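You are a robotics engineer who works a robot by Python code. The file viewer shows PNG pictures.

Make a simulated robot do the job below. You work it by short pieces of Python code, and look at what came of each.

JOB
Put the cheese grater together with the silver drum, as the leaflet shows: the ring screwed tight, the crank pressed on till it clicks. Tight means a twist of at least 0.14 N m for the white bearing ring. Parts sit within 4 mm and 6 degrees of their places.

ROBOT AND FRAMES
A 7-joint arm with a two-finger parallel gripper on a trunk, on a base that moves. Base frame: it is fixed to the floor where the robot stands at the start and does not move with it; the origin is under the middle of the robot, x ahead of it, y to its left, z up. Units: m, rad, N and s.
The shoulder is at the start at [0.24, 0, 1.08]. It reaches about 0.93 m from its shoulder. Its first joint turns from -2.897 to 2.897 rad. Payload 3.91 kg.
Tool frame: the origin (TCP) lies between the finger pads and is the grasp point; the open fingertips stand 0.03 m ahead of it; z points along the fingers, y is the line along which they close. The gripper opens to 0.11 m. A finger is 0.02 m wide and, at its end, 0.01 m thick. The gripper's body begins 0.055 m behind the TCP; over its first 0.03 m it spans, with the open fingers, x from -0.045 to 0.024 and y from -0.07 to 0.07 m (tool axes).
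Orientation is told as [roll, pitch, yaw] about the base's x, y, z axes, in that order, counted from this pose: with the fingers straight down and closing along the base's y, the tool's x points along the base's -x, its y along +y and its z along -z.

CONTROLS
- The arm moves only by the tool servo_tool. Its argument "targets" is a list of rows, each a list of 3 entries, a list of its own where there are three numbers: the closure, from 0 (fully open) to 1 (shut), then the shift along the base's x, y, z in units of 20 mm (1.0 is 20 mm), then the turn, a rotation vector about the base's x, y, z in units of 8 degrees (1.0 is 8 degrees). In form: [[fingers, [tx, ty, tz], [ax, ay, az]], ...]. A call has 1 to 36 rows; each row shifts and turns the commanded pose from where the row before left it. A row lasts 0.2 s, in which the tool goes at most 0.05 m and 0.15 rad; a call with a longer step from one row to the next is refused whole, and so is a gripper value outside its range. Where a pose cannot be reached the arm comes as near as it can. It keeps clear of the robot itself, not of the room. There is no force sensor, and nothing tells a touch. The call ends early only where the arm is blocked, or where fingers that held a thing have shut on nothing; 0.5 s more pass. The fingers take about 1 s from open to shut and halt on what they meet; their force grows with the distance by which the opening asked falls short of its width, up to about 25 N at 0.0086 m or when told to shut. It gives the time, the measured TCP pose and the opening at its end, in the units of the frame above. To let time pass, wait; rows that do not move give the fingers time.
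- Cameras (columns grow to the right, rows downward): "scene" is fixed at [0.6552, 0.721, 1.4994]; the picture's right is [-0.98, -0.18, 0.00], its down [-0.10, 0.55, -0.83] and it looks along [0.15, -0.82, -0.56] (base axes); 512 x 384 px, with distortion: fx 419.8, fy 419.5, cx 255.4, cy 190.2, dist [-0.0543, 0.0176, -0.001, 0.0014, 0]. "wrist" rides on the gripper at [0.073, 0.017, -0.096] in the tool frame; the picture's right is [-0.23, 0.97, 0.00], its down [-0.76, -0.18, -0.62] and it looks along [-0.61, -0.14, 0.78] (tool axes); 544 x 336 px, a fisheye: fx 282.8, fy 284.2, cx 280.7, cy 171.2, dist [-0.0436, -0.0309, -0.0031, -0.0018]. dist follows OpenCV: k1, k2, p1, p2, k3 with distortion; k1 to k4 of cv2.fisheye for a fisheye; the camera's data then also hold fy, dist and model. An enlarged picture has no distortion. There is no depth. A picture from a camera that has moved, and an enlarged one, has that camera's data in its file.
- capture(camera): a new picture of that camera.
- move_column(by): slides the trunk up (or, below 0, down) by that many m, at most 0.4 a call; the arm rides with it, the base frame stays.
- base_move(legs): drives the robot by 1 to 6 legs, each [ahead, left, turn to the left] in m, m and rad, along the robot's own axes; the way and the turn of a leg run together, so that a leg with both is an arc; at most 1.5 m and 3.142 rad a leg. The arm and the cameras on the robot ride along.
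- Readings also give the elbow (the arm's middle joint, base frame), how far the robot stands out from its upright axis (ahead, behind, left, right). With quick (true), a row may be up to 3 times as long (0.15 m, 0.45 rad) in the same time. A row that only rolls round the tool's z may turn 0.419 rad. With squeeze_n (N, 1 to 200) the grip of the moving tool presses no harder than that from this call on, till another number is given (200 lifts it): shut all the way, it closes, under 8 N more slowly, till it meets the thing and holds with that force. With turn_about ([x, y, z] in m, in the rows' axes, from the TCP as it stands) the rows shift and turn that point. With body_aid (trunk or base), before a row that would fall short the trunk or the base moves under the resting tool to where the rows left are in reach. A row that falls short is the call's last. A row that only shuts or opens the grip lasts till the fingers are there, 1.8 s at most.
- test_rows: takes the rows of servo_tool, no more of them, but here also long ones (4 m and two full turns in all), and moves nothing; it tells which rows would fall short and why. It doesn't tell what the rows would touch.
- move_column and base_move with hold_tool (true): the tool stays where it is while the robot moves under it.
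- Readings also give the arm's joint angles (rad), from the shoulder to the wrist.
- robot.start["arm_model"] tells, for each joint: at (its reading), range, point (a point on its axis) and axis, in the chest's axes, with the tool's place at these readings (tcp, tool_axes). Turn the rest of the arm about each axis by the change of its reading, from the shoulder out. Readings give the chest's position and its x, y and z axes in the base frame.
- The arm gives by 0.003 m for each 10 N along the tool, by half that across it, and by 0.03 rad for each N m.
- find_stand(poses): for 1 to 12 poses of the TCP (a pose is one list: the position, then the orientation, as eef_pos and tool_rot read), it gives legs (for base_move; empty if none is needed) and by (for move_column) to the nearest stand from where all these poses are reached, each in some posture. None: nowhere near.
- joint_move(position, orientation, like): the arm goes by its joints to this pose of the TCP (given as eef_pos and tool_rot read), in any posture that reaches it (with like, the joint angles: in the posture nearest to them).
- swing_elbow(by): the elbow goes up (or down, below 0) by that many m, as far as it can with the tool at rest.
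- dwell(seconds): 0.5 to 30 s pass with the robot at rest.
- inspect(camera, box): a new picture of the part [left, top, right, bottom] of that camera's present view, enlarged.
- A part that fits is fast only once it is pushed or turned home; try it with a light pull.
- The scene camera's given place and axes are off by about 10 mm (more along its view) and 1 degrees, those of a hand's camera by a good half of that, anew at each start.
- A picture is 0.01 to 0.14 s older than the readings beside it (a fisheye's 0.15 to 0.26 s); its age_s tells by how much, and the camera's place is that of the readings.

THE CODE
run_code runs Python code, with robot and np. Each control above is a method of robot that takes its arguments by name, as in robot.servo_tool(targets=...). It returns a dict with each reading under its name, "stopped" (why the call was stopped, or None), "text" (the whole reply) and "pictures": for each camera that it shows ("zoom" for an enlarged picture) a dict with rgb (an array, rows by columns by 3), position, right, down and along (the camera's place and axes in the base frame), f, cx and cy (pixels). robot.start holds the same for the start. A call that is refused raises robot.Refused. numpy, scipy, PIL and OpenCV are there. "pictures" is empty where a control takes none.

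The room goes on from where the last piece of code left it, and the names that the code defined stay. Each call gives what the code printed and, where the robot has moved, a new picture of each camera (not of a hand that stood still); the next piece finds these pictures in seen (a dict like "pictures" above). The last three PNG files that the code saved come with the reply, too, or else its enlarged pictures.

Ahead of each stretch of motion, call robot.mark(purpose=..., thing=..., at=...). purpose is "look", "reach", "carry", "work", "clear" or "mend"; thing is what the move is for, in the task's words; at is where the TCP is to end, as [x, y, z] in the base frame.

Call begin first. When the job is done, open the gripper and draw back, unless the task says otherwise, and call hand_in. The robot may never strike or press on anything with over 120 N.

Request:
begin()

```text
The code runs in /workdir/runs/start0.
time_s: 0.0
eef_pos: [0.378, -0.3491, 1.1645]
tool_rot: [0.0, 0.0, -0.001]
grip_width: 0.1101
joint angles: [0.099, 1.984, 1.04, 1.906, 0.977, 1.88, 0.927]
elbow: [0.5586, -0.0589, 1.2428]
trunk travel left (down, up): [-0.595, 0.087]
robot x, y, heading: [-0.0006, -0.0025, 0.001]
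stands out: [0.634, 0.34, 0.34, 0.419]
chest position: [0.1403, 0.0008, 1.081]
chest axes: [[1.0, 0.0, 0.0], [0.0, 1.0, 0.0], [0.0, 0.0, 1.0]]
at 0 s; pictures: scene, wrist
```

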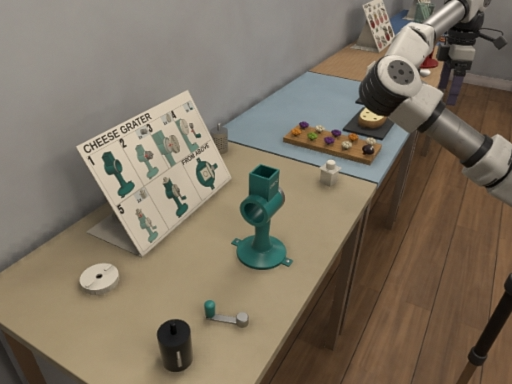

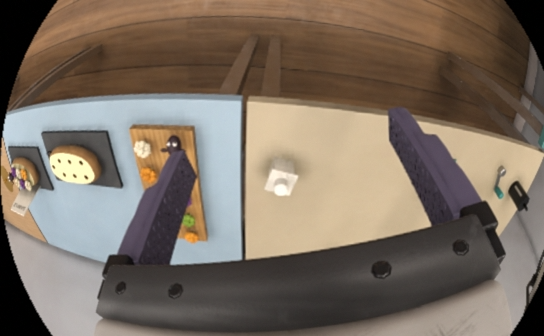

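```python
print(robot.start.keys())
print(robot.start['arm_model'])
print(robot.start['text'])
from PIL import Image
def save(p,name): Image.fromarray(np.asarray(p['rgb']).astype('uint8')).save(name)
r=robot.inspect(camera='scene',box=[70,80,240,260]); print(r['text']); save(r['pictures']['zoom'],'a.png')
print({k:v for k,v in r['pictures']['zoom'].items() if k!='rgb'})
r=robot.inspect(camera='scene',box=[80,115,165,200]); save(r['pictures']['zoom'],'b.png')
r=robot.inspect(camera='scene',box=[140,90,225,175]); save(r['pictures']['zoom'],'c.png')
```

```text
dict_keys(['stopped', 'text', 'time_s', 'eef_pos', 'tool_rot', 'grip_width', 'joint angles', 'elbow', 'trunk travel left (down, up)', 'robot x, y, heading', 'stands out', 'chest position', 'chest axes', 'pictures', 'arm_model'])
{'at': [0.09983, 1.98426, 1.04091, 1.90625, 0.97808, 1.88007, 0.92712], 'range': [[-2.86234, 2.86234], [-1.15192, 2.16421], [-2.56563, 2.56563], [0.03491, 2.56563], [-2.86234, 2.86234], [-2.00713, 2.00713], [-3.00197, 3.00197]], 'point': [[0.1, 0.0, 0.1], [0.1, 0.0, 0.0], [0.1984, -0.0099, 0.0434], [0.4178, -0.0625, 0.161], [0.379, -0.163, 0.2149], [0.2389, -0.3494, 0.2895], [0.2389, -0.3494, 0.2195]], 'axis': [[0.0, 0.0, -1.0], [-0.0997, -0.995, 0.0], [0.9112, -0.0913, 0.4018], [0.2946, -0.5376, -0.7901], [-0.5721, -0.7615, 0.3048], [0.7995, -0.6007, -0.0003], [-0.0005, -0.0002, -1.0]], 'slides': [False, False, False, False, False, False, False], 'tcp': [0.2388, -0.3494, 0.0845], 'tool_axes': [[-1.0, 0.0007, 0.0005], [0.0007, 1.0, -0.0002], [-0.0005, -0.0002, -1.0]]}
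time_s: 0.0
eef_pos: [0.378, -0.3491, 1.1645]
tool_rot: [0.0, 0.0, -0.001]
grip_width: 0.1101
joint angles: [0.099, 1.984, 1.04, 1.906, 0.977, 1.88, 0.927]
elbow: [0.5586, -0.0589, 1.2428]
trunk travel left (down, up): [-0.595, 0.087]
robot x, y, heading: [-0.0006, -0.0025, 0.001]
stands out: [0.634, 0.34, 0.34, 0.419]
chest position: [0.1403, 0.0008, 1.081]
chest axes: [[1.0, 0.0, 0.0], [0.0, 1.0, 0.0], [0.0, 0.0, 1.0]]
2.10 times; it has an f, cx and cy of its own
{'position': array([0.6552, 0.721 , 1.4994]), 'right': array([-0.9827, -0.185 ,  0.    ]), 'down': array([-0.1028,  0.5461, -0.8314]), 'along': array([ 0.1538, -0.817 , -0.5557]), 'f': 882.6, 'cx': 470.0, 'cy': 234.9, 'age_s': 0.048}
at 0 s; pictures: a.png, b.png, c.png
```

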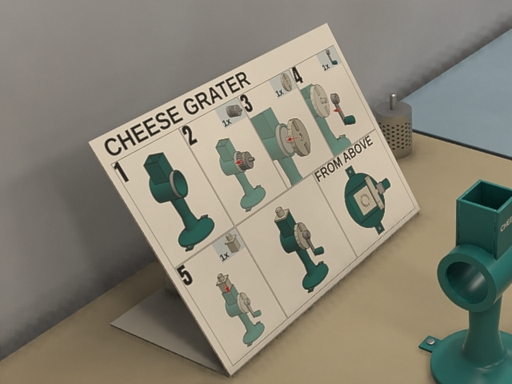

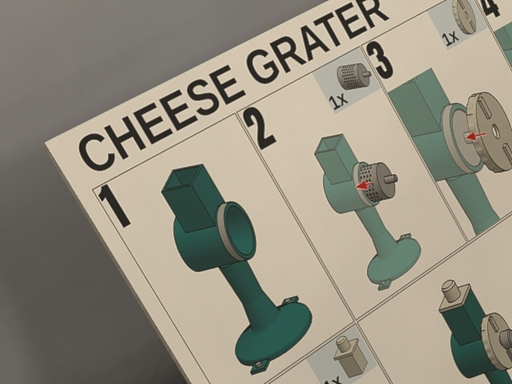

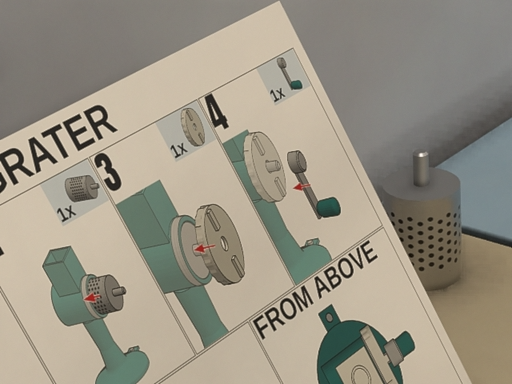

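```python
Z={}
def zoom(box,name,cam='scene'):
    r=robot.inspect(camera=cam,box=box); p=r['pictures']['zoom']; save(p,name+'.png'); Z[name]=p; return p
zoom([110,170,195,255],'a'); zoom([165,140,235,210],'b'); zoom([215,160,315,275],'c')
```

```text
at 0 s; pictures: a.png, b.png, c.png
```

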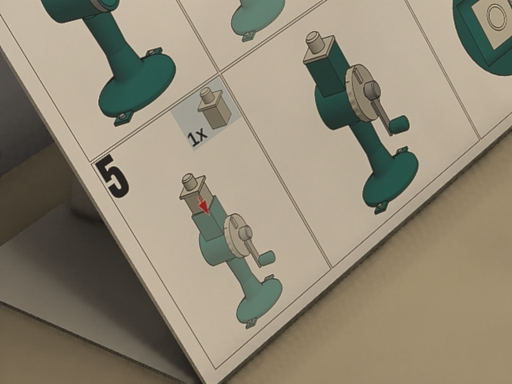

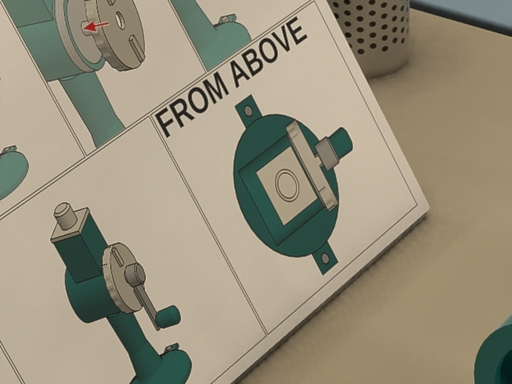

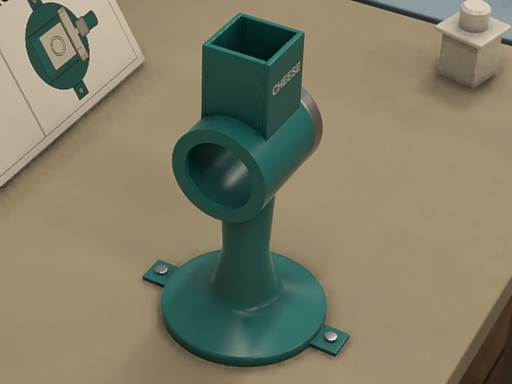

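```python
zoom([70,255,130,300],'ring'); zoom([195,290,260,340],'crank'); zoom([300,150,360,195],'push')
```

```text
at 0 s; pictures: ring.png, crank.png, push.png
```

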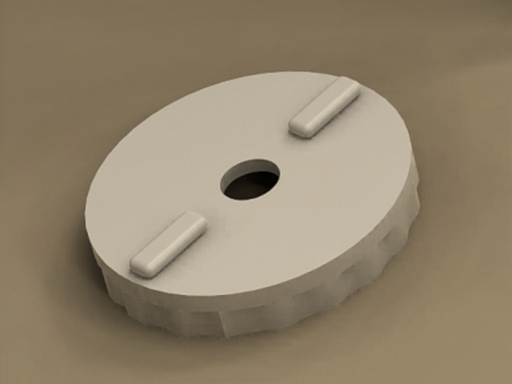

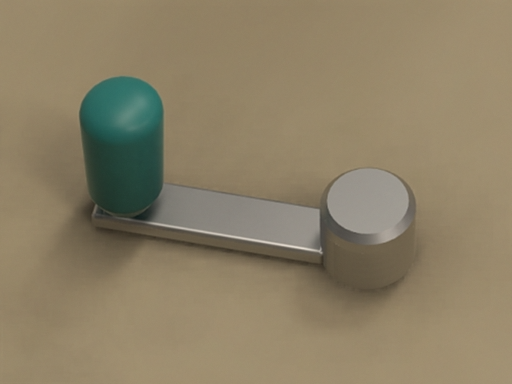

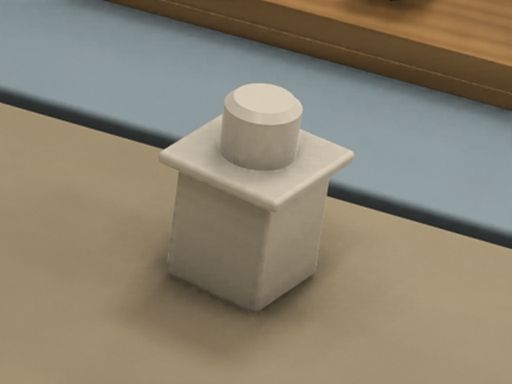

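```python
zoom([195,115,245,160],'drum'); zoom([145,310,215,380],'black'); zoom([230,160,300,230],'head')
print(robot.start['pictures']['wrist'].keys())
for c in ['scene','wrist']: print({k:v for k,v in robot.start['pictures'][c].items() if k!='rgb'})
for k in Z: print(k,Z[k]['f'],Z[k]['cx'],Z[k]['cy'])
```

```text
dict_keys(['position', 'right', 'down', 'along', 'f', 'cx', 'cy', 'fy', 'dist', 'model', 'age_s', 'rgb'])
{'position': array([0.6552, 0.721 , 1.4994]), 'right': array([-0.9827, -0.185 ,  0.    ]), 'down': array([-0.1028,  0.5461, -0.8314]), 'along': array([ 0.1538, -0.817 , -0.5557]), 'f': 419.8, 'cx': 255.4, 'cy': 190.2, 'fy': 419.5, 'dist': array([-0.0543,  0.0176, -0.001 ,  0.0014,  0.    ]), 'model': 'radial', 'age_s': 0.048}
{'position': array([ 0.3058, -0.3321,  1.2587]), 'right': array([ 2.279e-01,  9.737e-01, -7.000e-04]), 'down': array([ 0.7616, -0.1778,  0.6232]), 'along': array([ 0.6066, -0.1426, -0.7821]), 'f': 282.8, 'cx': 280.7, 'cy': 171.2, 'fy': 284.2, 'dist': array([-0.0436, -0.0309, -0.0031, -0.0018]), 'model': 'fisheye', 'age_s': 0.213}
a 1878.5 719.8 90.7
b 2295.2 559.8 275.3
c 1397.2 224.0 100.5
ring 3463.0 1554.6 -538.3
crank 3153.5 468.1 -752.9
push 3564.6 -378.7 342.5
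drum 3564.6 557.7 640.6
black 2223.2 661.1 -638.7
head 2297.9 203.3 165.4
at 0 s; pictures: drum.png, black.png, head.png
```

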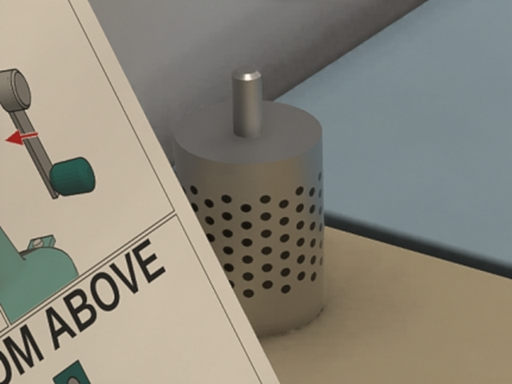

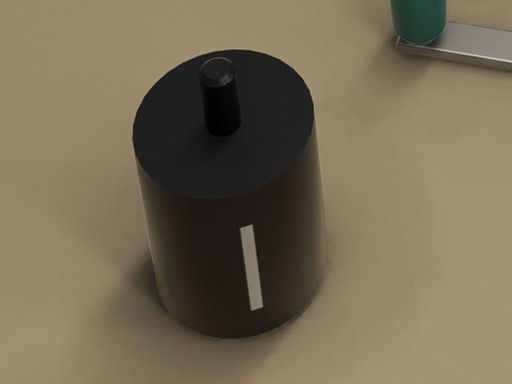

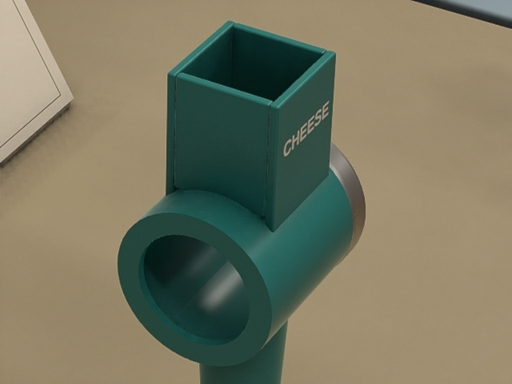

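```python
import cv2
def ray(p,u,v):
    if 'dist' in p and p.get('dist') is not None:
        K=np.array([[p['f'],0,p['cx']],[0,p.get('fy',p['f']),p['cy']],[0,0,1.]])
        pt=np.array([[[u,v]]],float)
        if p['model']=='fisheye': x,y=cv2.fisheye.undistortPoints(pt,K,np.array(p['dist'],float))[0,0]
        else: x,y=cv2.undistortPoints(pt,K,np.array(p['dist'],float))[0,0]
    else:
        x=(u-p['cx'])/p['f']; y=(v-p['cy'])/p['f']
    d=np.array(p['right'])*x+np.array(p['down'])*y+np.array(p['along'])
    return np.array(p['position']),d/np.linalg.norm(d)
def onz(p,u,v,z):
    o,d=ray(p,u,v); return o+d*(z-o[2])/d[2]
def tri(*rs):
    A=np.zeros((3,3));b=np.zeros(3)
    for o,d in rs:
        M=np.eye(3)-np.outer(d,d);A+=M;b+=M@o
    x=np.linalg.solve(A,b)
    return x,[float(np.linalg.norm(np.cross(x-o,d))) for o,d in rs]
def proj(p,X):
    X=np.atleast_2d(X)-np.array(p['position'])
    c=np.stack([X@np.array(p['right']),X@np.array(p['down']),X@np.array(p['along'])],1)
    if p.get('dist') is not None:
        K=np.array([[p['f'],0,p['cx']],[0,p.get('fy',p['f']),p['cy']],[0,0,1.]])
        if p['model']=='fisheye': return cv2.fisheye.projectPoints(c[None],np.zeros(3),np.zeros(3),K,np.array(p['dist'],float))[0][0]
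        return cv2.projectPoints(c,np.zeros(3),np.zeros(3),K,np.array(p['dist'],float))[0][:,0]
    return np.stack([c[:,0]/c[:,2]*p['f']+p['cx'],c[:,1]/c[:,2]*p['f']+p['cy']],1)
np.set_printoptions(precision=4,suppress=True)
p=zoom([250,150,320,205],'wpush','wrist'); print({k:v for k,v in p.items() if k!='rgb'})
zoom([480,150,544,220],'wcrank','wrist'); zoom([210,70,300,140],'wedge','wrist')
```

```text
{'position': array([ 0.3058, -0.3321,  1.2587]), 'right': array([ 0.2279,  0.9737, -0.0007]), 'down': array([ 0.7616, -0.1778,  0.6232]), 'along': array([ 0.6066, -0.1426, -0.7821]), 'f': 2029.4, 'cx': 240.2, 'cy': 225.7, 'age_s': 0.213}
at 0 s; pictures: wpush.png, wcrank.png, wedge.png
```

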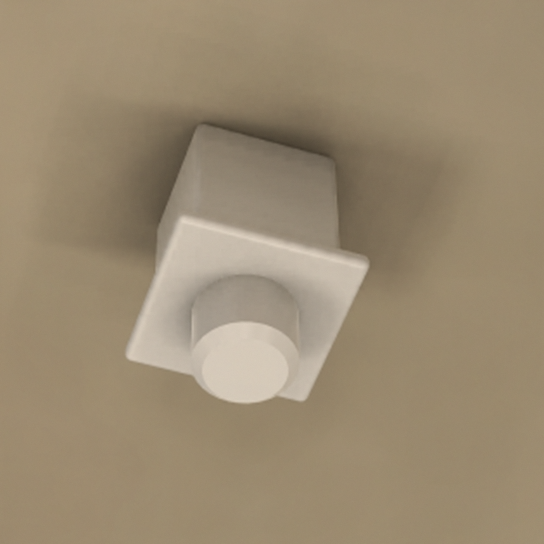

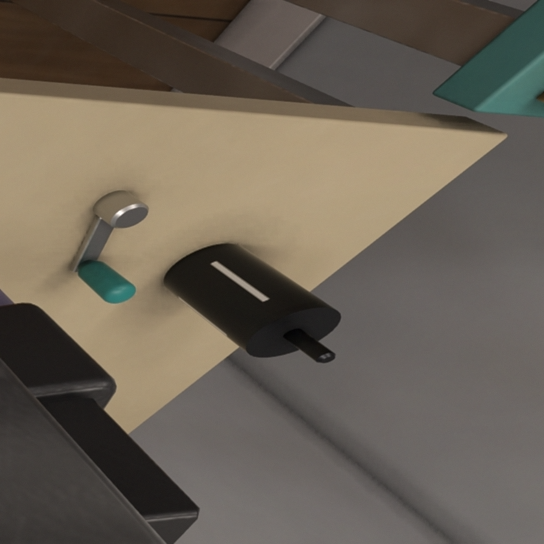

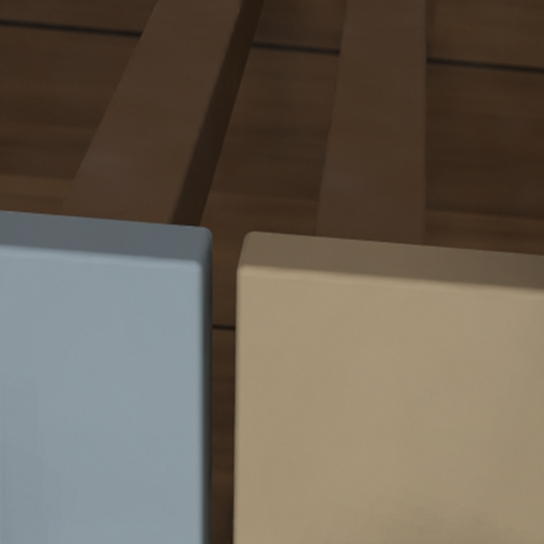

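```python
print('pusher top',tri(ray(Z['push'],263,99),ray(Z['wpush'],245,368)))
print('hub top',tri(ray(Z['crank'],367,200),ray(Z['wcrank'],132,217)))
print('black pin',tri(ray(Z['black'],217,68),ray(Z['wcrank'],327,357)))
print('knob',tri(ray(Z['crank'],122,100),ray(Z['wcrank'],124,294)))
# flange corners
for a,b in [((159,155),(305,402)),((275,206),(370,263)),((355,153),(182,216))]:
    print(tri(ray(Z['push'],*a),ray(Z['wpush'],*b)))
for a,b in [((257,311),(334,158)),((316,271),(200,123))]:
    print('bottom',tri(ray(Z['push'],*a),ray(Z['wpush'],*b)))
zoom([345,160,405,205],'corner');zoom([0,140,256,384],'left')
```

```text
pusher top (array([ 0.6404, -0.4075,  0.8727]), [0.008654231977402983, 0.008654231977402954])
hub top (array([0.7863, 0.1781, 0.8232]), [0.0020669249505446876, 0.0020669249505446763])
black pin (array([0.8843, 0.2839, 0.909 ]), [0.0005558123967762365, 0.0005558123967761949])
knob (array([0.8516, 0.1782, 0.8479]), [0.001341468301818235, 0.0013414683018181405])
(array([ 0.675 , -0.3987,  0.8513]), [0.009019022723069184, 0.009019022723069002])
(array([ 0.633 , -0.3727,  0.8494]), [0.008497228678954687, 0.008497228678954846])
(array([ 0.6064, -0.4159,  0.8492]), [0.009096786483156653, 0.009096786483156647])
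bottom (array([ 0.6348, -0.3808,  0.7994]), [0.008285536433666611, 0.008285536433666488])
bottom (array([ 0.6148, -0.4143,  0.7983]), [0.008791150991707632, 0.008791150991707603])
at 0 s; pictures: corner.png, left.png
```

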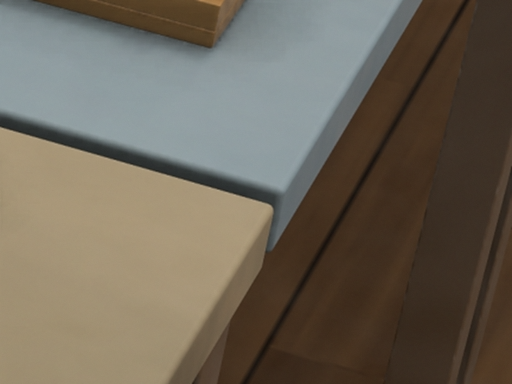

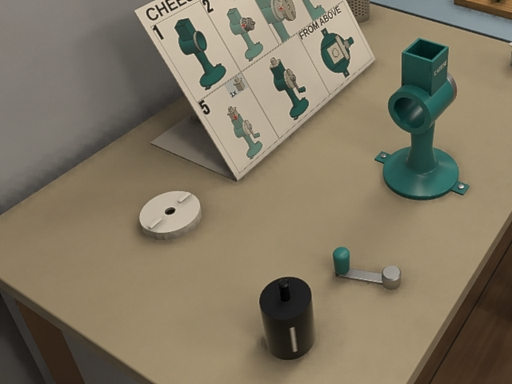

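```python
zt=0.80
S=robot.start['pictures']['scene']
print('table corner',tri(ray(Z['corner'],272,206),ray(Z['wedge'],240,268)))
for n,(u,v) in dict(c1=(0,323),c2=(0,272),c3=(256,381),c4=(377,184),leafL=(141,256),leafR=(232,178),leafback=(87,232),wall=(107,203)).items(): print(n,onz(S,u,v,zt))
print('screws',onz(Z['c'],161,269,zt+.005),onz(Z['c'],331,337,zt+.005))
ctr=(onz(Z['c'],161,269,zt+.005)+onz(Z['c'],331,337,zt+.005))/2;print(ctr)
for z in [1.0,1.01,1.02,1.03,1.04,1.05]:
    P=np.array([onz(Z['head'],u,v,z) for u,v in [(168,73),(229,21),(336,52),(276,108)]]);print(z,P.mean(0),np.linalg.norm(P-np.roll(P,1,0),axis=1),[np.degrees(np.arctan2(*(P[i]-P[i-1])[1::-1])).round(1) for i in range(4)])
print('drum bottom right',onz(Z['drum'],325,305,zt),'front',onz(Z['drum'],262,336,zt))
for z in [.86,.87,.88]:print('drum top',onz(Z['drum'],248,131,z),np.linalg.norm(onz(Z['drum'],174,131,z)-onz(Z['drum'],322,131,z)))
for z in [.89,.9,.91]:print('pin top',onz(Z['drum'],247,73,z))
print('ring',onz(Z['ring'],250,179,zt+.018),np.linalg.norm(onz(Z['ring'],85,210,zt+.018)-onz(Z['ring'],412,155,zt+.018)))
for z in [.98,1.0,1.02,1.04,1.06]: print('leaf top',onz(S,77,146,z),onz(S,188,90,z))
zoom([340,0,512,160],'arm')
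```

```text
table corner (array([ 0.4915, -0.4348,  0.7899]), [0.008916754936090178, 0.008916754936090218])
c1 [1.2769 0.2775 0.8   ]
c2 [1.3773 0.1468 0.8   ]
c3 [0.7337 0.2993 0.8   ]
c4 [ 0.4876 -0.41    0.8   ]
leafL [1.0697 0.0288 0.8   ]
leafR [ 0.9336 -0.3614  0.8   ]
leafback [ 1.2479 -0.0302  0.8   ]
wall [ 1.2578 -0.1622  0.8   ]
screws [ 0.8518 -0.0653  0.805 ] [ 0.7162 -0.0156  0.805 ]
[ 0.784  -0.0405  0.805 ]
1.0 [ 0.7876 -0.0931  1.    ] [0.0519 0.0501 0.0519 0.0515] [np.float64(-21.0), np.float64(-110.3), np.float64(160.6), np.float64(69.7)]
1.01 [ 0.7849 -0.0768  1.01  ] [0.0509 0.0491 0.0509 0.0505] [np.float64(-21.0), np.float64(-110.3), np.float64(160.6), np.float64(69.7)]
1.02 [ 0.7823 -0.0605  1.02  ] [0.0499 0.0481 0.0498 0.0495] [np.float64(-21.0), np.float64(-110.3), np.float64(160.6), np.float64(69.7)]
1.03 [ 0.7796 -0.0442  1.03  ] [0.0488 0.0471 0.0488 0.0484] [np.float64(-21.0), np.float64(-110.3), np.float64(160.6), np.float64(69.7)]
1.04 [ 0.777  -0.0279  1.04  ] [0.0478 0.0461 0.0478 0.0474] [np.float64(-21.0), np.float64(-110.3), np.float64(160.6), np.float64(69.7)]
1.05 [ 0.7743 -0.0116  1.05  ] [0.0467 0.0451 0.0467 0.0464] [np.float64(-21.0), np.float64(-110.3), np.float64(160.6), np.float64(69.7)]
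drum bottom right [ 0.9887 -0.5335  0.8   ] front [ 1.0075 -0.5032  0.8   ]
drum top [ 1.0268 -0.5656  0.86  ] 0.060769096081100704
drum top [ 1.021  -0.5455  0.87  ] 0.05981868794720798
drum top [ 1.0152 -0.5253  0.88  ] 0.05886827981331515
pin top [ 1.0235 -0.5571  0.89  ]
pin top [ 1.0174 -0.5361  0.9   ]
pin top [ 1.0114 -0.5152  0.91  ]
ring [1.1258 0.1273 0.818 ] 0.08440262179373947
leaf top [ 1.3079 -0.1632  0.98  ] [ 1.1465 -0.6174  0.98  ]
leaf top [ 1.2828 -0.1292  1.    ] [ 1.1276 -0.5658  1.    ]
leaf top [ 1.2577 -0.0951  1.02  ] [ 1.1087 -0.5143  1.02  ]
leaf top [ 1.2325 -0.0611  1.04  ] [ 1.0898 -0.4627  1.04  ]
leaf top [ 1.2074 -0.027   1.06  ] [ 1.0708 -0.4112  1.06  ]
at 0 s; pictures: arm.png
```

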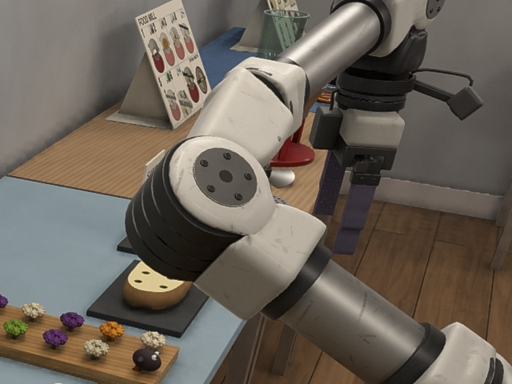

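```python
zoom([256,150,512,384],'floor'); zoom([100,0,440,130],'wfloor','wrist')
from scipy.spatial.transform import Rotation as Rot
R0=np.diag([-1.,1,-1])
def rpy2R(rpy): return Rot.from_euler('xyz',rpy).as_matrix()@R0
def R2rpy(R): return Rot.from_matrix(R@R0.T).as_euler('xyz')
def Rfrom(z,x):
    z=np.array(z,float);z/=np.linalg.norm(z);x=np.array(x,float);x=x-z*(x@z);x/=np.linalg.norm(x);return np.stack([x,np.cross(z,x),z],1)
ang=np.radians(69.7);A=np.array([np.cos(ang),np.sin(ang),0]);N=np.array([A[1],-A[0],0]);UP=np.array([0,0,1.])
B=np.array([0.781,-0.04,0.95])
Rd=Rfrom(-UP,-N);Rh=Rfrom(A,UP)
print(R2rpy(Rd),R2rpy(Rh))
poses=[[1.016,-0.53,0.905,*R2rpy(Rd)],[1.126,0.127,0.833,*R2rpy(Rd)],[0.786,0.178,0.835,*R2rpy(Rd)],[0.64,-0.407,0.88,*R2rpy(Rd)],[*(B-0.07*A),*R2rpy(Rfrom(A,UP-N))],[*(B-0.18*A),*R2rpy(Rfrom(A,UP-N))],[0.781,-0.04,1.13,*R2rpy(Rd)]]
poses=[[float(x) for x in p] for p in poses]
print(robot.find_stand(poses=poses)['text'])
print(proj(S,np.array([[0.34,0,0.3],[0,-0.34,0.3],[0.24,-0.24,0.3],[0.24,-0.24,0.0],[0.14,0,1.08],[0.24,0,1.08]])))
```

```text
solution.py:74: UserWarning: Gimbal lock detected. Setting third angle to zero since it is not possible to uniquely determine all angles.
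[ 0.      0.     -0.3543] [1.9251 1.5708 0.    ]
legs: [[0.375, 0.0, 0.0], [0.0, 0.0, -0.262]]
by: 0.0
[[406.7618 406.712 ]
 [496.8842 329.1914]
 [430.1379 343.4314]
 [410.9487 392.5934]
 [607.1202 194.2317]
 [549.1139 188.7046]]
at 0 s; pictures: scene, wrist, floor.png, wfloor.png
```

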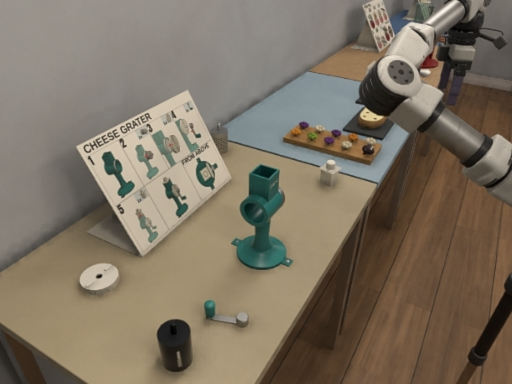

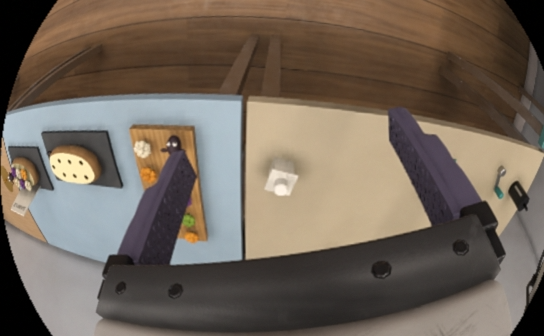

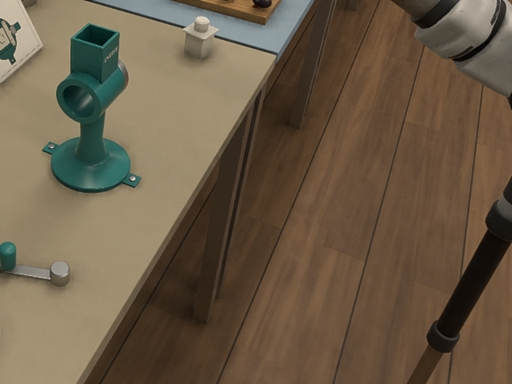

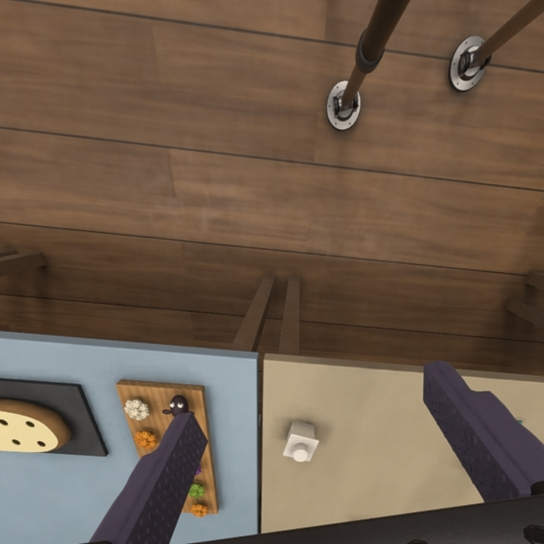

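```python
AM=robot.start['arm_model']; q0=np.array(AM['at']); QR=np.array(AM['range']); PT=np.array(AM['point']); AX=np.array(AM['axis']); AX/=np.linalg.norm(AX,axis=1)[:,None]
T0=np.array(AM['tcp']); RT0=Rot.from_matrix(np.array(AM['tool_axes']).T).as_matrix()
def rv(v): return cv2.Rodrigues(np.asarray(v,float))[0]
def lg(R): return Rot.from_matrix(R).as_rotvec()
def fk(q,cp,cR):
    R=cR.copy();t=np.array(cp,float);P=[];W=[]
    for i in range(7):
        P.append(R@PT[i]+t);W.append(R@AX[i]);Ri=rv(AX[i]*(q[i]-q0[i]));t=t+R@(PT[i]-Ri@PT[i]);R=R@Ri
    return R@T0+t,R@RT0,np.array(P),np.array(W)
def ik(q,p,R,cp,cR,it=60,lim=0.0):
    q=np.array(q,float)
    for k in range(it):
        pp,RR,P,W=fk(q,cp,cR);e=np.r_[p-pp,0.3*lg(R@RR.T)]
        if np.linalg.norm(e)<1e-5 and lim==0:break
        J=np.vstack([np.cross(W,pp-P).T,0.3*W.T]);Ji=J.T@np.linalg.inv(J@J.T+1e-5*np.eye(6));dq=Ji@e
        if lim and k<it-5:
            x=(q-QR.mean(1))/((QR[:,1]-QR[:,0])/2);dq+=(np.eye(7)-Ji@J)@(-lim*x**7)
        q+=dq*min(1,0.3/max(np.abs(dq).max(),1e-9))
    return q,np.linalg.norm(e)
def chest(x,y,h,z=1.08): return np.array([x+.14*np.cos(h),y+.14*np.sin(h),z]),rv([0,0,h])
print(fk(np.zeros(7),np.zeros(3),np.eye(3)))
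# barrel front face: fit circle centre on the vertical plane through the axis
from scipy.optimize import least_squares
def onplane(p,u,v,X,n):
    o,d=ray(p,u,v);return o+d*((X-o)@n)/(d@n)
outer=[(118,260),(135,225),(170,213),(220,230),(255,270),(272,320),(258,352),(222,366),(170,346),(132,304)]
inner=[(138,268),(150,243),(178,234),(215,250),(240,278),(250,312),(240,336),(213,344),(175,328),(148,298)]
for s in [.03,.04,.05]:
  for pts in (outer,inner):
    X=np.array([onplane(Z['head'],u,v,B+s*A,A) for u,v in pts]);xy=np.c_[(X-B)@N,X[:,2]]
    r=least_squares(lambda c:np.linalg.norm(xy-c[:2],axis=1)-c[2],[0,.95,.03]);print(s,r.x,np.abs(r.fun).max())
```

```text
(array([ 0.1   ,  0.    , -0.9249]), array([[-1.    , -0.0001,  0.0001],
       [-0.0001,  1.    , -0.    ],
       [-0.0001, -0.    , -1.    ]]), array([[ 0.1   ,  0.    ,  0.1   ],
       [ 0.1   ,  0.    ,  0.    ],
       [ 0.1   , -0.    , -0.108 ],
       [ 0.1353, -0.    , -0.36  ],
       [ 0.1   , -0.    , -0.4751],
       [ 0.1   ,  0.    , -0.7199],
       [ 0.1   ,  0.    , -0.7899]]), array([[ 0.    ,  0.    , -1.    ],
       [-0.    , -1.    ,  0.    ],
       [ 0.    ,  0.    , -1.    ],
       [ 0.0001, -1.    , -0.0001],
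       [ 0.0001,  0.    , -1.    ],
       [ 0.0002, -1.    ,  0.    ],
       [ 0.0001, -0.    , -1.    ]]))
0.03 [0.0064 0.9379 0.036 ] 0.0008734914644761768
0.03 [0.0065 0.9382 0.026 ] 0.000885982407035836
0.04 [0.0003 0.9467 0.0355] 0.0008598449030472674
0.04 [0.0004 0.947  0.0256] 0.0008721406870051338
0.05 [-0.0057  0.9554  0.0349] 0.0008461996241463723
0.05 [-0.0057  0.9557  0.0252] 0.0008582991304135618
at 0 s; pictures: none, as the robot has not moved
```

```python
from scipy.spatial.transform import Slerp
B=np.array([0.781,-0.04,0.947])
Rh=Rfrom(A,-N)
keys=[('drum',[1.016,-0.53,0.915],Rd),('up',[0.95,-0.50,1.05],Rd),('pre',B-0.18*A,Rh),('in',B-0.07*A,Rh),('back',B-.13*A+.1*UP,Rh),('over',[.85,-.03,1.13],Rd),('ring',[1.126,0.127,0.833],Rd),('over',[.85,-.03,1.13],Rd),('pre',B-0.13*A,Rh),('over',[.75,-.03,1.13],Rd),('crank',[0.786,0.178,0.835],Rd),('over',[.75,-.03,1.13],Rd),('pre',B-0.13*A,Rh),('push',[.64,-.407,.885],Rd),('hop',[.781,-.04,1.13],Rd)]
def sim(x,y,h,z=1.08,show=False):
    cp,cR=chest(x,y,h,z);q=q0.copy();p,R,_,_=fk(q,cp,cR);worst=9;we=0
    for n,p1,R1 in keys:
        p1=np.array(p1);w=lg(R1@R.T)
        for s in np.linspace(0,1,8)[1:]:
            q,e=ik(q,p+(p1-p)*s,rv(w*s)@R,cp,cR,it=14,lim=0.3)
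        p,R=p1,R1;m=np.minimum(q-QR[:,0],QR[:,1]-q).min();worst=min(worst,m);we=max(we,e)
        if show:print(n,q.round(2),round(e,4),fk(q,cp,cR)[2][3])
    return round(worst,2),round(we,4)
h=-0.354
for n in [.48,.52,.56]:
  for a in [0.0,.05,.1]:
    b=(n-.24)*N+a*A;print(n,a,b,sim(b[0],b[1],h))
b=(.52-.24)*N+.04*A;sim(b[0],b[1],h,show=True)
```

```text
0.48 0.0 [ 0.2251 -0.0833  0.    ] (np.float64(-2.11), np.float64(0.0204))
0.48 0.05 [ 0.2424 -0.0364  0.    ] (np.float64(-0.52), np.float64(0.0))
0.48 0.1 [0.2598 0.0105 0.    ] (np.float64(-0.32), np.float64(0.0))
0.52 0.0 [ 0.2626 -0.0971  0.    ] (np.float64(-0.65), np.float64(0.0))
0.52 0.05 [ 0.28   -0.0502  0.    ] (np.float64(-0.42), np.float64(0.0))
0.52 0.1 [ 0.2973 -0.0034  0.    ] (np.float64(-0.25), np.float64(0.0))
0.56 0.0 [ 0.3001 -0.111   0.    ] (np.float64(-0.55), np.float64(0.0))
0.56 0.05 [ 0.3175 -0.0641  0.    ] (np.float64(-0.37), np.float64(0.0))
0.56 0.1 [ 0.3348 -0.0172  0.    ] (np.float64(-0.23), np.float64(0.0))
drum [-0.28  1.69  1.64  1.13  1.44  1.56  2.29] 0.0 [ 0.8556 -0.2059  1.1193]
up [-0.41  1.88  1.48  1.38  1.28  1.71  2.13] 0.0 [ 0.8446 -0.1596  1.1936]
pre [-0.06  2.11  2.4   2.41  1.04  2.06  1.15] 0.0 [ 0.8034 -0.2601  1.2413]
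in [-0.38  2.15  2.49  2.56  1.38  2.07  1.21] 0.0 [ 0.8195 -0.1571  1.252 ]
back [-0.48  2.34  2.05  2.57  1.08  2.25  1.35] 0.0 [ 0.7739 -0.1411  1.3181]
over [-1.76  1.89  1.04  2.01  1.04  1.88  2.72] 0.0 [0.5865 0.1839 1.21  ]
ring [-1.2   1.53  1.64  0.88  1.56  1.5   3.46] 0.0 [0.7661 0.1034 1.0642]
over [-1.76  1.89  1.04  2.01  1.04  1.87  2.72] 0.0 [0.5865 0.1838 1.21  ]
pre [-0.2   2.12  2.44  2.49  1.17  2.06  1.17] 0.0 [ 0.8145 -0.2162  1.2459]
over [-1.99  1.84  0.86  2.25  0.88  1.89  2.66] 0.0 [0.505  0.1987 1.1991]
crank [-2.22  1.64  1.72  2.06  1.58  1.4   3.3 ] 0.0 [0.4311 0.2113 1.1011]
over [-1.99  1.84  0.86  2.25  0.88  1.89  2.66] 0.0 [0.5049 0.1986 1.1993]
pre [-0.2   2.12  2.44  2.49  1.17  2.06  1.17] 0.0 [ 0.8145 -0.2162  1.2459]
push [-0.51  1.71  1.58  2.49  1.5   1.46  1.17] 0.0 [ 0.8595 -0.1221  1.1281]
hop [-1.9   1.87  0.92  2.19  0.92  1.88  2.65] 0.0 [0.5378 0.1944 1.2058]
at 0 s; pictures: none, as the robot has not moved
```

```python
r=robot.test_rows(targets=[[0,[10,0,0],[0,0,0]],[0,[10,5,-3],[0,0,0]]]);print(r['text']);print(r.keys())
def sim2(x,y,h,z,qs,show=False,lim=0.3):
    cp,cR=chest(x,y,h,z);q=np.array(qs,float);p,R,_,_=fk(q,cp,cR);worst=9;we=0
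    for n,p1,R1 in keys:
        p1=np.array(p1);w=lg(R1@R.T)
        for s in np.linspace(0,1,8)[1:]:
            q,e=ik(q,p+(p1-p)*s,rv(w*s)@R,cp,cR,it=14,lim=lim)
        p,R=p1,R1;m=np.minimum(q-QR[:,0],QR[:,1]-q).min();worst=min(worst,m);we=max(we,e)
        if show:E=fk(q,cp,cR)[2][3];print(n,q.round(2),round(e,4),np.array([E@N,E@A,E[2]]))
    return round(worst,2),round(we,4)
b=(.50-.24)*N+.09*A;print(b)
sim2(b[0],b[1],h,1.15,[0.7,1.5,-1.4,.8,-1.4,1.6,-1],True)
cp,cR=chest(b[0],b[1],h,1.15)
for q3 in [-.6,-.9,-1.2,-1.5]:
    q,e=ik([0.7,1.4,q3,1.0,q3,1.8,-1],np.array([0.97,-0.52,1.05]),Rd,cp,cR)
    P=np.array([fk(q0+(q-q0)*s,cp,cR)[0] for s in np.linspace(0,1,21)]);d=(P[-1]-P[0])/np.linalg.norm(P[-1]-P[0])
    print(q.round(2),e,np.linalg.norm(np.cross(P-P[0],d),axis=1).max(),P[:,2].min(),(P@N).max())
```

```text
every row is in reach
dict_keys(['stopped', 'text', 'every row is in reach', 'pictures'])
[ 0.2751 -0.0058  0.    ]
drum [ 0.8   1.56 -1.65  0.9  -1.53  1.5  -3.05] 0.0 [ 0.7759 -0.1438  1.1429]
up [ 1.04  1.75 -1.52  1.29 -1.42  1.67 -2.88] 0.0 [ 0.7098 -0.1974  1.2146]
pre [ 2.26  0.56 -1.8   2.16 -0.92  1.73 -2.75] 0.0 [ 0.41   -0.0729  0.8399]
in [ 2.24  0.63 -2.1   2.34 -1.06  1.41 -2.78] 0.0 [ 0.4009 -0.0834  0.8485]
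back [ 2.03  0.49 -1.55  2.39 -0.9   1.58 -2.43] 0.0 [ 0.4562 -0.0776  0.8325]
over [ 0.66  1.89 -1.19  2.17 -1.09  1.69 -1.54] 0.0 [ 0.7873 -0.0896  1.2765]
ring [-0.21  1.46 -1.71  0.96 -1.58  1.39 -1.97] 0.0 [0.8424 0.1972 1.1039]
over [ 0.65  1.89 -1.19  2.17 -1.09  1.69 -1.54] 0.0 [ 0.7878 -0.0895  1.2754]
pre [ 2.28  0.59 -1.96  2.26 -0.98  1.59 -2.77] 0.0 [ 0.4008 -0.0748  0.8437]
over [ 0.77  1.89 -1.01  2.43 -0.94  1.67 -1.35] 0.0 [ 0.7627 -0.122   1.2797]
crank [-0.04  1.52 -1.86  2.14 -1.77  1.36 -0.93] 0.0 [0.8574 0.1383 1.123 ]
over [ 0.76  1.87 -1.    2.43 -0.94  1.68 -1.35] 0.0 [ 0.7655 -0.121   1.2757]
pre [ 2.28  0.59 -1.96  2.26 -0.98  1.59 -2.77] 0.0 [ 0.4007 -0.075   0.8439]
push [ 1.94  1.64 -1.79  2.32 -1.67  1.37 -2.76] 0.0 [ 0.4017 -0.2576  1.1658]
hop [ 0.78  1.89 -1.07  2.36 -0.99  1.67 -1.44] 0.0 [ 0.7621 -0.1235  1.2785]
[ 0.92  1.54 -1.22  1.13 -1.75  1.88 -2.97] 7.504531723465984e-08 0.47854636861294214 1.0499999840942882 1.0984756909018152
[ 0.93  1.58 -1.27  1.13 -1.7   1.84 -2.96] 1.9505957840416823e-07 0.486956961635963 1.0499999183778934 1.098753225806799
[ 0.94  1.61 -1.32  1.13 -1.65  1.81 -2.96] 6.911516690543593e-06 0.4947006162810682 1.0499959713159537 1.099044579800921
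[ 0.95  1.65 -1.39  1.13 -1.58  1.77 -2.96] 3.1399442563579847e-06 0.5056507118108268 1.0500004585323688 1.099517177186324
at 0 s; pictures: scene, wrist
```

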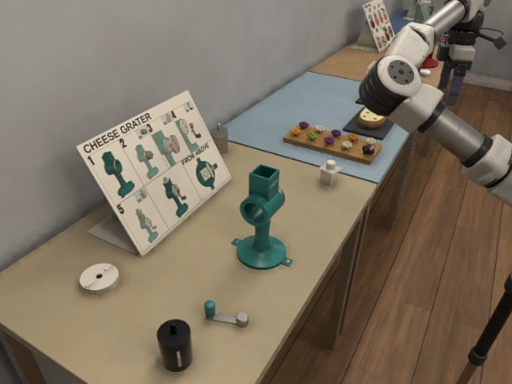

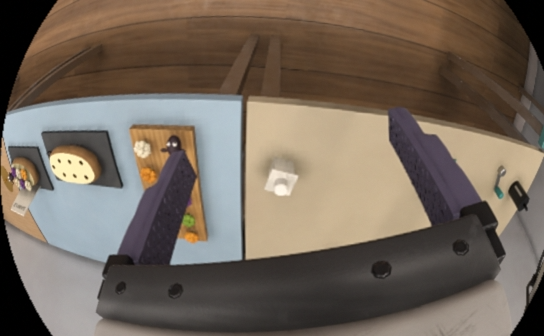

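```python
def family(p,R,cp,cR,qs,step=0.04,n=45):
    q,e=ik(qs,p,R,cp,cR,it=100);out=[]
    if e>1e-3:return out
    for sg in (1,-1):
        qq=q.copy();prev=None
        for k in range(n):
            pp,RR,P,W=fk(qq,cp,cR);J=np.vstack([np.cross(W,pp-P).T,W.T]);nv=np.linalg.svd(J)[2][-1]
            nv=nv*np.sign(nv[2])*sg if prev is None else nv*np.sign(nv@prev)
            prev=nv;out.append((np.minimum(qq-QR[:,0],QR[:,1]-qq)[:6].min(),qq.copy(),P[3]));qq,e=ik(qq+step*nv,p,R,cp,cR,it=4)
    return out
for z in [1.08,1.15]:
 for n,a in [(.44,-.15),(.44,-.21),(.45,-.3),(.47,-.4),(.5,-.45),(.35,-.2),(.35,-.3),(.35,-.4),(.25,-.12),(.2,-.07),(.25,-.25)]:
  b=(n-.24)*N+a*A;cp,cR=chest(b[0],b[1],h,z);s=''
  for d in [.17,.06]:
    f=family(B-d*A,Rh,cp,cR,[-.6,2,2.4,2.2,1.2,2,1.2]);m=max(f,key=lambda t:t[0]) if f else None
    s+=f' | {m[0]:.2f} {m[1].round(2)}' if m else ' | none'
  print(z,n,a,s)
```

```text
1.08 0.44 -0.15  | -0.04 [-0.63  2.2   2.54  2.38  1.81  2.05  1.61] | -0.01 [-1.    2.18  2.5   2.31  2.22  2.01  1.85]
1.08 0.44 -0.21  | -0.03 [-0.84  2.19  2.53  2.36  2.04  2.04  1.73] | 0.04 [-1.2   2.13  2.44  2.24  2.44  1.96  2.02]
1.08 0.45 -0.3  | 0.01 [-1.16  2.14  2.45  2.29  2.39  1.99  1.96] | 0.13 [-1.45  2.03  2.34  2.09  2.72  1.83  2.24]
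1.08 0.47 -0.4  | 0.12 [-1.49  2.04  2.34  2.16  2.73  1.86  2.22] | 0.09 [-1.49  2.06  2.46  1.89  2.77  1.55  2.22]
1.08 0.5 -0.45  | 0.07 [-1.55  2.09  2.42  2.11  2.78  1.71  2.18] | 0.04 [-1.53  2.06  2.52  1.8   2.83  1.42  2.19]
1.08 0.35 -0.2  | 0.01 [-0.7   2.15  2.52  2.09  2.02  1.99  1.91] | 0.09 [-1.01  2.07  2.43  1.99  2.35  1.92  2.12]
1.08 0.35 -0.3  | 0.08 [-0.99  2.08  2.44  2.    2.32  1.92  2.1 ] | 0.21 [-1.24  1.95  2.31  1.82  2.63  1.79  2.34]
1.08 0.35 -0.4  | 0.19 [-1.23  1.96  2.31  1.84  2.62  1.81  2.33] | 0.17 [-1.28  1.92  2.38  1.58  2.69  1.54  2.39]
1.08 0.25 -0.12  | 0.01 [-0.42  2.07  2.55  1.76  1.89  1.99  2.06] | 0.08 [-0.68  2.02  2.48  1.73  2.16  1.93  2.18]
1.08 0.2 -0.07  | -0.01 [-0.26  2.    2.57  1.54  1.85  2.    2.17] | 0.07 [-0.52  1.97  2.5   1.55  2.09  1.94  2.25]
1.08 0.25 -0.25  | 0.10 [-0.72  2.01  2.47  1.71  2.2   1.9   2.21] | 0.21 [-0.96  1.91  2.35  1.57  2.49  1.79  2.39]
1.15 0.44 -0.15  | -0.07 [-0.58  1.99  2.63  2.27  1.86  2.08  1.5 ] | -0.05 [-0.93  1.99  2.61  2.21  2.27  2.05  1.75]
1.15 0.44 -0.21  | -0.07 [-0.77  1.99  2.64  2.25  2.08  2.07  1.63] | 0.01 [-1.12  1.95  2.55  2.14  2.5   2.    1.93]
1.15 0.45 -0.3  | -0.02 [-1.07  1.97  2.59  2.19  2.43  2.02  1.85] | 0.09 [-1.37  1.89  2.46  2.    2.77  1.86  2.15]
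1.15 0.47 -0.4  | 0.08 [-1.39  1.91  2.49  2.07  2.77  1.89  2.11] | 0.02 [-1.43  1.91  2.55  1.8   2.83  1.59  2.15]
1.15 0.5 -0.45  | 0.02 [-1.46  1.95  2.55  2.02  2.83  1.76  2.09] | -0.03 [-1.48  1.91  2.59  1.71  2.88  1.46  2.13]
1.15 0.35 -0.2  | -0.02 [-0.67  1.96  2.58  2.    2.07  2.02  1.83] | 0.06 [-0.97  1.9   2.49  1.9   2.43  1.95  2.06]
1.15 0.35 -0.3  | 0.05 [-0.95  1.91  2.51  1.91  2.39  1.96  2.04] | 0.17 [-1.19  1.81  2.39  1.73  2.7   1.81  2.27]
1.15 0.35 -0.4  | 0.17 [-1.18  1.81  2.39  1.75  2.68  1.83  2.26] | 0.11 [-1.23  1.78  2.44  1.49  2.75  1.55  2.33]
1.15 0.25 -0.12  | -0.01 [-0.41  1.89  2.56  1.67  1.96  2.02  2.  ] | 0.06 [-0.66  1.86  2.51  1.64  2.22  1.95  2.12]
1.15 0.2 -0.07  | -0.01 [-0.26  1.83  2.57  1.44  1.92  2.02  2.11] | 0.05 [-0.51  1.8   2.5   1.46  2.17  1.96  2.2 ]
1.15 0.25 -0.25  | 0.07 [-0.71  1.84  2.48  1.62  2.29  1.94  2.16] | 0.19 [-0.94  1.74  2.36  1.48  2.58  1.82  2.36]
at 0 s; pictures: none, as the robot has not moved
```

```python
from scipy.optimize import minimize
h=-0.45;Sxy=.51*N+.11*A;b=Sxy-.24*np.array([np.cos(h),np.sin(h),0]);print(b)
cp0,cR0=chest(0,0,0,1.15)
pe=np.array([0.74,-0.22,1.19]);Re=rv([0,0,-h])@Rd
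print('after base',rv([0,0,h])@pe+b)
f=family(pe,Re,cp0,cR0,[1.1,1.9,-1.2,1.4,1.9,-1.7,0.5]);f.sort(key=lambda t:t[2][2])
for t in f[::6]:
    if t[0]>0:print(round(t[0],2),t[1].round(2),t[2])
qe=[t for t in f if t[0]>0.1][-1][1];print(qe)
def path(qa,qb):return np.array([fk(qa+(qb-qa)*s,cp0,cR0)[0] for s in np.linspace(0,1,11)])
def dev(P):
    d=P[-1]-P[0];t=np.clip((P-P[0])@d/(d@d),0,1);return np.linalg.norm(P-P[0]-t[:,None]*d,axis=1).max()
def ln(P):return np.linalg.norm(np.diff(P,axis=0),axis=1).sum()
print('direct',dev(path(q0,qe)),ln(path(q0,qe)))
r=minimize(lambda v:ln(path(q0,v))+ln(path(v,qe))+0.1*(np.linalg.norm(v-q0)+np.linalg.norm(v-qe)),[.5,1.1,0,1.5,1.3,0,.7],bounds=QR*0.93);qv=r.x
print(qv.round(2),fk(qv,cp0,cR0)[:3]);print(path(q0,qv),path(qv,qe),dev(path(q0,qv)),dev(path(qv,qe)),ln(path(q0,qv))+ln(path(qv,qe)))
print(sim2(b[0],b[1],h,1.15,qe,True,lim=0))
```

```text
[0.3004 0.0306 0.    ]
after base [ 0.871  -0.4894  1.19  ]
0.09 [ 1.14  1.86 -1.26  1.39  1.82 -1.92  0.24] [ 0.4118 -0.2972  1.264 ]
0.18 [ 1.17  1.95 -1.36  1.39  1.92 -1.83  0.21] [ 0.4009 -0.2915  1.2913]
0.1 [ 1.19  2.07 -1.49  1.39  2.05 -1.73  0.16] [ 0.3905 -0.2796  1.3232]
[ 1.1859  2.0465 -1.4702  1.3874  2.027  -1.7428  0.1701]
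direct 0.7207359235450068 2.05286583755528
[ 0.92  0.46 -0.49  1.93  0.76  1.17  0.63] (array([ 0.5591, -0.2943,  1.2398]), array([[ 0.7133, -0.5853, -0.3854],
       [ 0.4886,  0.8096, -0.3252],
       [ 0.5024,  0.0437,  0.8635]]), array([[ 0.24  ,  0.    ,  1.25  ],
       [ 0.24  ,  0.    ,  1.15  ],
       [ 0.2689, -0.0381,  1.0532],
       [ 0.3663, -0.1394,  0.8411],
       [ 0.4666, -0.1785,  0.8952],
       [ 0.6381, -0.2277,  1.0628],
       [ 0.6111, -0.2505,  1.1232]]))
[[ 0.3788 -0.3494  1.2345]
 [ 0.3349 -0.3607  1.2594]
 [ 0.3048 -0.3605  1.2915]
 [ 0.2924 -0.3524  1.3255]
 [ 0.2992 -0.3407  1.3556]
 [ 0.324  -0.3289  1.3762]
 [ 0.3632 -0.3196  1.3827]
 [ 0.4116 -0.3135  1.372 ]
 [ 0.4636 -0.3093  1.3433]
 [ 0.5141 -0.3042  1.298 ]
 [ 0.5591 -0.2943  1.2398]] [[ 0.5591 -0.2943  1.2398]
 [ 0.6472 -0.2859  1.3004]
 [ 0.7336 -0.2518  1.343 ]
 [ 0.8099 -0.2018  1.3593]
 [ 0.8693 -0.1503  1.3465]
 [ 0.9065 -0.1118  1.3092]
 [ 0.9185 -0.0963  1.2584]
 [ 0.9047 -0.1068  1.2091]
 [ 0.8669 -0.1384  1.1754]
 [ 0.8098 -0.1804  1.1677]
 [ 0.74   -0.22    1.19  ]] 0.1533165481364011 0.23161001455928848 1.2607717041199162
drum [ 0.74  1.63 -1.79  0.91  1.75 -1.43  0.06] 0.0 [ 0.7778 -0.1327  1.1632]
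up [ 0.98  1.85 -1.66  1.29  1.87 -1.56  0.2 ] 0.0 [ 0.705  -0.1786  1.2476]
pre [ 2.02  1.   -1.9   2.14  2.49 -1.46  0.06] 0.0 [ 0.3848 -0.1619  0.947 ]
in [ 1.98  0.94 -2.07  2.34  2.32 -1.2   0.14] 0.0 [ 0.4024 -0.1512  0.9241]
back [ 1.94  1.02 -1.72  2.38  2.56 -1.28  0.31] 0.0 [ 0.4042 -0.1774  0.9575]
over [ 0.83  2.39 -1.31  2.22  2.38 -1.27  1.27] 0.0 [ 0.6808 -0.0615  1.4188]
ring [-0.32  1.72 -2.19  1.1   2.02 -1.11  1.17] 0.0 [0.8534 0.2187 1.1828]
over [ 0.88  2.52 -1.34  2.22  2.48 -1.18  1.16] 0.0 [ 0.6516 -0.0397  1.4472]
pre [ 1.94  1.12 -2.02  2.24  2.53 -1.25 -0.03] 0.0 [ 0.3967 -0.1881  0.9794]
over [ 1.27  2.48 -0.91  2.48  2.59 -1.17  1.22] 0.0 [ 0.5776 -0.0834  1.4481]
crank [-0.78  2.32 -2.69  2.22  2.01 -0.36  2.11] 0.0 [0.7204 0.3031 1.3719]
over [ 1.34  2.53 -0.88  2.48  2.63 -1.14  1.16] 0.0 [ 0.5631 -0.0732  1.4573]
pre [ 1.92  1.15 -2.03  2.24  2.56 -1.23 -0.06] 0.0 [ 0.3993 -0.1944  0.989 ]
push [ 1.82  1.89 -1.92  2.29  1.59 -1.1   0.32] 0.0 [ 0.425  -0.2265  1.2519]
hop [ 1.1   2.39 -1.07  2.41  2.46 -1.24  1.28] 0.0 [ 0.6244 -0.095   1.4252]
(np.float64(-0.36), np.float64(0.0))
at 0 s; pictures: none, as the robot has not moved
```

```python
def rows_from(p,R,way,g):
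    rows=[]
    for p1,R1 in way:
        rows.append([g,[float(x) for x in (np.array(p1)-p)/0.02],[float(x) for x in np.degrees(lg(R1@R.T))/8]]);p,R=np.array(p1),R1
    return rows
pc=np.array(robot.start['eef_pos']);Rc=rpy2R(robot.start['tool_rot'])
def test_stand(n,a,h,way):
    b=n*N+a*A-.24*np.array([np.cos(h),np.sin(h),0]);Q=rv([0,0,-h])
    w=[(Q@(np.array(p)-b),Q@R) for p,R in way]
    return robot.test_rows(targets=rows_from(pc,Rc,w,0))['text']
D=np.array([1.016,-0.53,0.91])
for n,a in [(.47,-.25),(.47,-.3),(.48,-.35),(.49,-.4),(.51,-.45),(.53,-.5)]:
    way=[(D+.08*UP-.03*N,Rd),(D,Rd),(D+.05*UP,Rd),(B-.17*A+.04*UP,rv(-.2*N)@Rh),(B-.17*A,Rh),(B-.12*A,Rh),(B-.055*A,Rh)]
    print(n,a,test_stand(n,a,-0.2,way))
```

```text
0.47 -0.25 would fall short: row 4, 5 (row 4: the arm would meet the robot's body; short by 0.027 m and 0.087 rad; another posture of the arm reaches the last pose; with body_aid the robot looks for a place from which the rows are in reach)
0.47 -0.3 would fall short: row 4, 5 (row 4: the arm would meet the robot's body; short by 0.011 m and 0.035 rad; another posture of the arm reaches the last pose; with body_aid the robot looks for a place from which the rows are in reach)
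0.48 -0.35 would fall short: row 2, 3 (row 2: joint 7 at its end (1 is at the shoulder); short by 0.022 m and 0.0 rad; another posture of the arm reaches the last pose; with body_aid the robot looks for a place from which the rows are in reach)
0.49 -0.4 would fall short: row 1, 2, 3, 4, 7 (row 1: joint 7 at its end (1 is at the shoulder); short by 0.015 m and 0.017 rad; another posture of the arm reaches the last pose; with body_aid the robot looks for a place from which the rows are in reach)
0.51 -0.45 would fall short: row 1, 2, 3, 4, 5, 6, 7 (row 1: joint 7 at its end (1 is at the shoulder); short by 0.037 m and 0.017 rad; another posture of the arm reaches the last pose; with body_aid the robot looks for a place from which the rows are in reach)
0.53 -0.5 would fall short: row 1, 2, 3, 4, 5, 6, 7 (row 1: joint 7 at its end (1 is at the shoulder); short by 0.069 m and 0.017 rad; another posture of the arm reaches the last pose; with body_aid the robot looks for a place from which the rows are in reach)
at 0 s; pictures: scene, wrist
```

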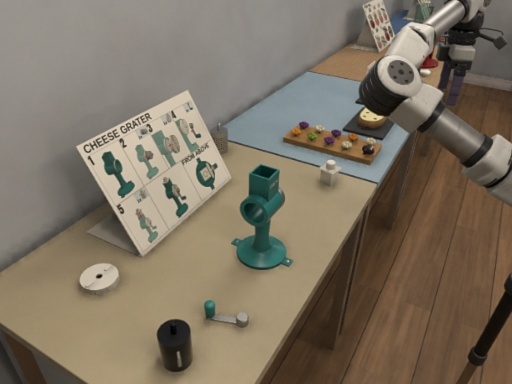

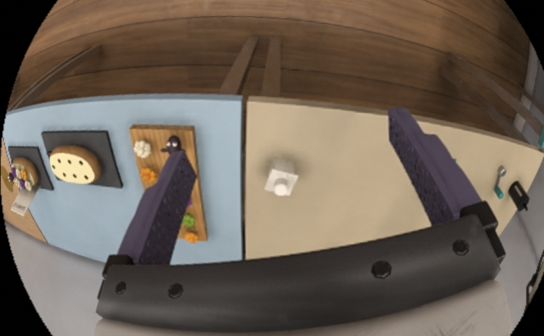

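```python
Rd2=rv([0,0,.45])@Rd
for h in [-0.5,-.2,0.0]:
 for n,a in [(.47,-.33),(.48,-.37),(.49,-.41),(.51,-.45)]:
    way=[(D+.08*UP-.03*N,Rd2),(D,Rd2),(D+.05*UP,Rd2),(B-.17*A+.04*UP,rv(-.2*N)@Rh),(B-.17*A,Rh),(B-.12*A,Rh),(B-.075*A,Rh),(B-.055*A,Rh)]
    print(h,n,a,test_stand(n,a,h,way)[:130])
for n,a in [(.4,-.3),(.4,-.37),(.35,-.25),(.35,-.3),(.35,-.37),(.3,-.2),(.3,-.3),(.25,-.15),(.25,-.25)]:
    way=[(B-.17*A+.1*UP,Rd),(B-.17*A+.04*UP,rv(-.2*N)@Rh),(B-.17*A,Rh),(B-.12*A,Rh),(B-.075*A,Rh),(B-.055*A,Rh)]
    print(n,a,test_stand(n,a,-.2,way)[:130])
```

```text
-0.5 0.47 -0.33 would fall short: row 5 (row 5: the arm would meet the robot's body; short by 0.022 m and 0.105 rad; another posture of the arm re
-0.5 0.48 -0.37 would fall short: row 7, 8 (row 7: the arm would meet the robot's body; short by 0.006 m and 0.0 rad; another posture of the arm r
-0.5 0.49 -0.41 would fall short: row 6, 7, 8 (row 6: the arm would meet the robot's body; short by 0.034 m and 0.0 rad; another posture of the ar
-0.5 0.51 -0.45 would fall short: row 4, 5, 6, 7, 8 (row 4: the arm would meet the robot's body; short by 0.008 m and 0.035 rad; another posture o
-0.2 0.47 -0.33 every row is in reach
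-0.2 0.48 -0.37 every row is in reach
-0.2 0.49 -0.41 would fall short: row 6, 7, 8 (row 6: the arm would meet the robot's body; short by 0.006 m and 0.0 rad; another posture of the ar
-0.2 0.51 -0.45 would fall short: row 5, 6, 7, 8 (row 5: the arm would meet the robot's body; short by 0.017 m and 0.087 rad; another posture of t
0.0 0.47 -0.33 every row is in reach
0.0 0.48 -0.37 every row is in reach
0.0 0.49 -0.41 every row is in reach
0.0 0.51 -0.45 every row is in reach
0.4 -0.3 would fall short: row 1 (row 1: joint 6, 7 at its end (1 is at the shoulder); short by 0.009 m and 0.0 rad; another posture of the
0.4 -0.37 would fall short: row 1, 2 (row 1: joint 6, 7 at its end (1 is at the shoulder); short by 0.076 m and 0.035 rad; another posture o
0.35 -0.25 every row is in reach
0.35 -0.3 would fall short: row 1, 2 (row 1: joint 6, 7 at its end (1 is at the shoulder); short by 0.014 m and 0.017 rad; another posture o
0.35 -0.37 would fall short: row 1, 2 (row 1: joint 6, 7 at its end (1 is at the shoulder); short by 0.082 m and 0.035 rad; another posture o
0.3 -0.2 every row is in reach
0.3 -0.3 would fall short: row 1, 2 (row 1: joint 7 at its end (1 is at the shoulder); short by 0.026 m and 0.017 rad; another posture of t
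0.25 -0.15 every row is in reach
0.25 -0.25 every row is in reach
at 0 s; pictures: scene, wrist
```

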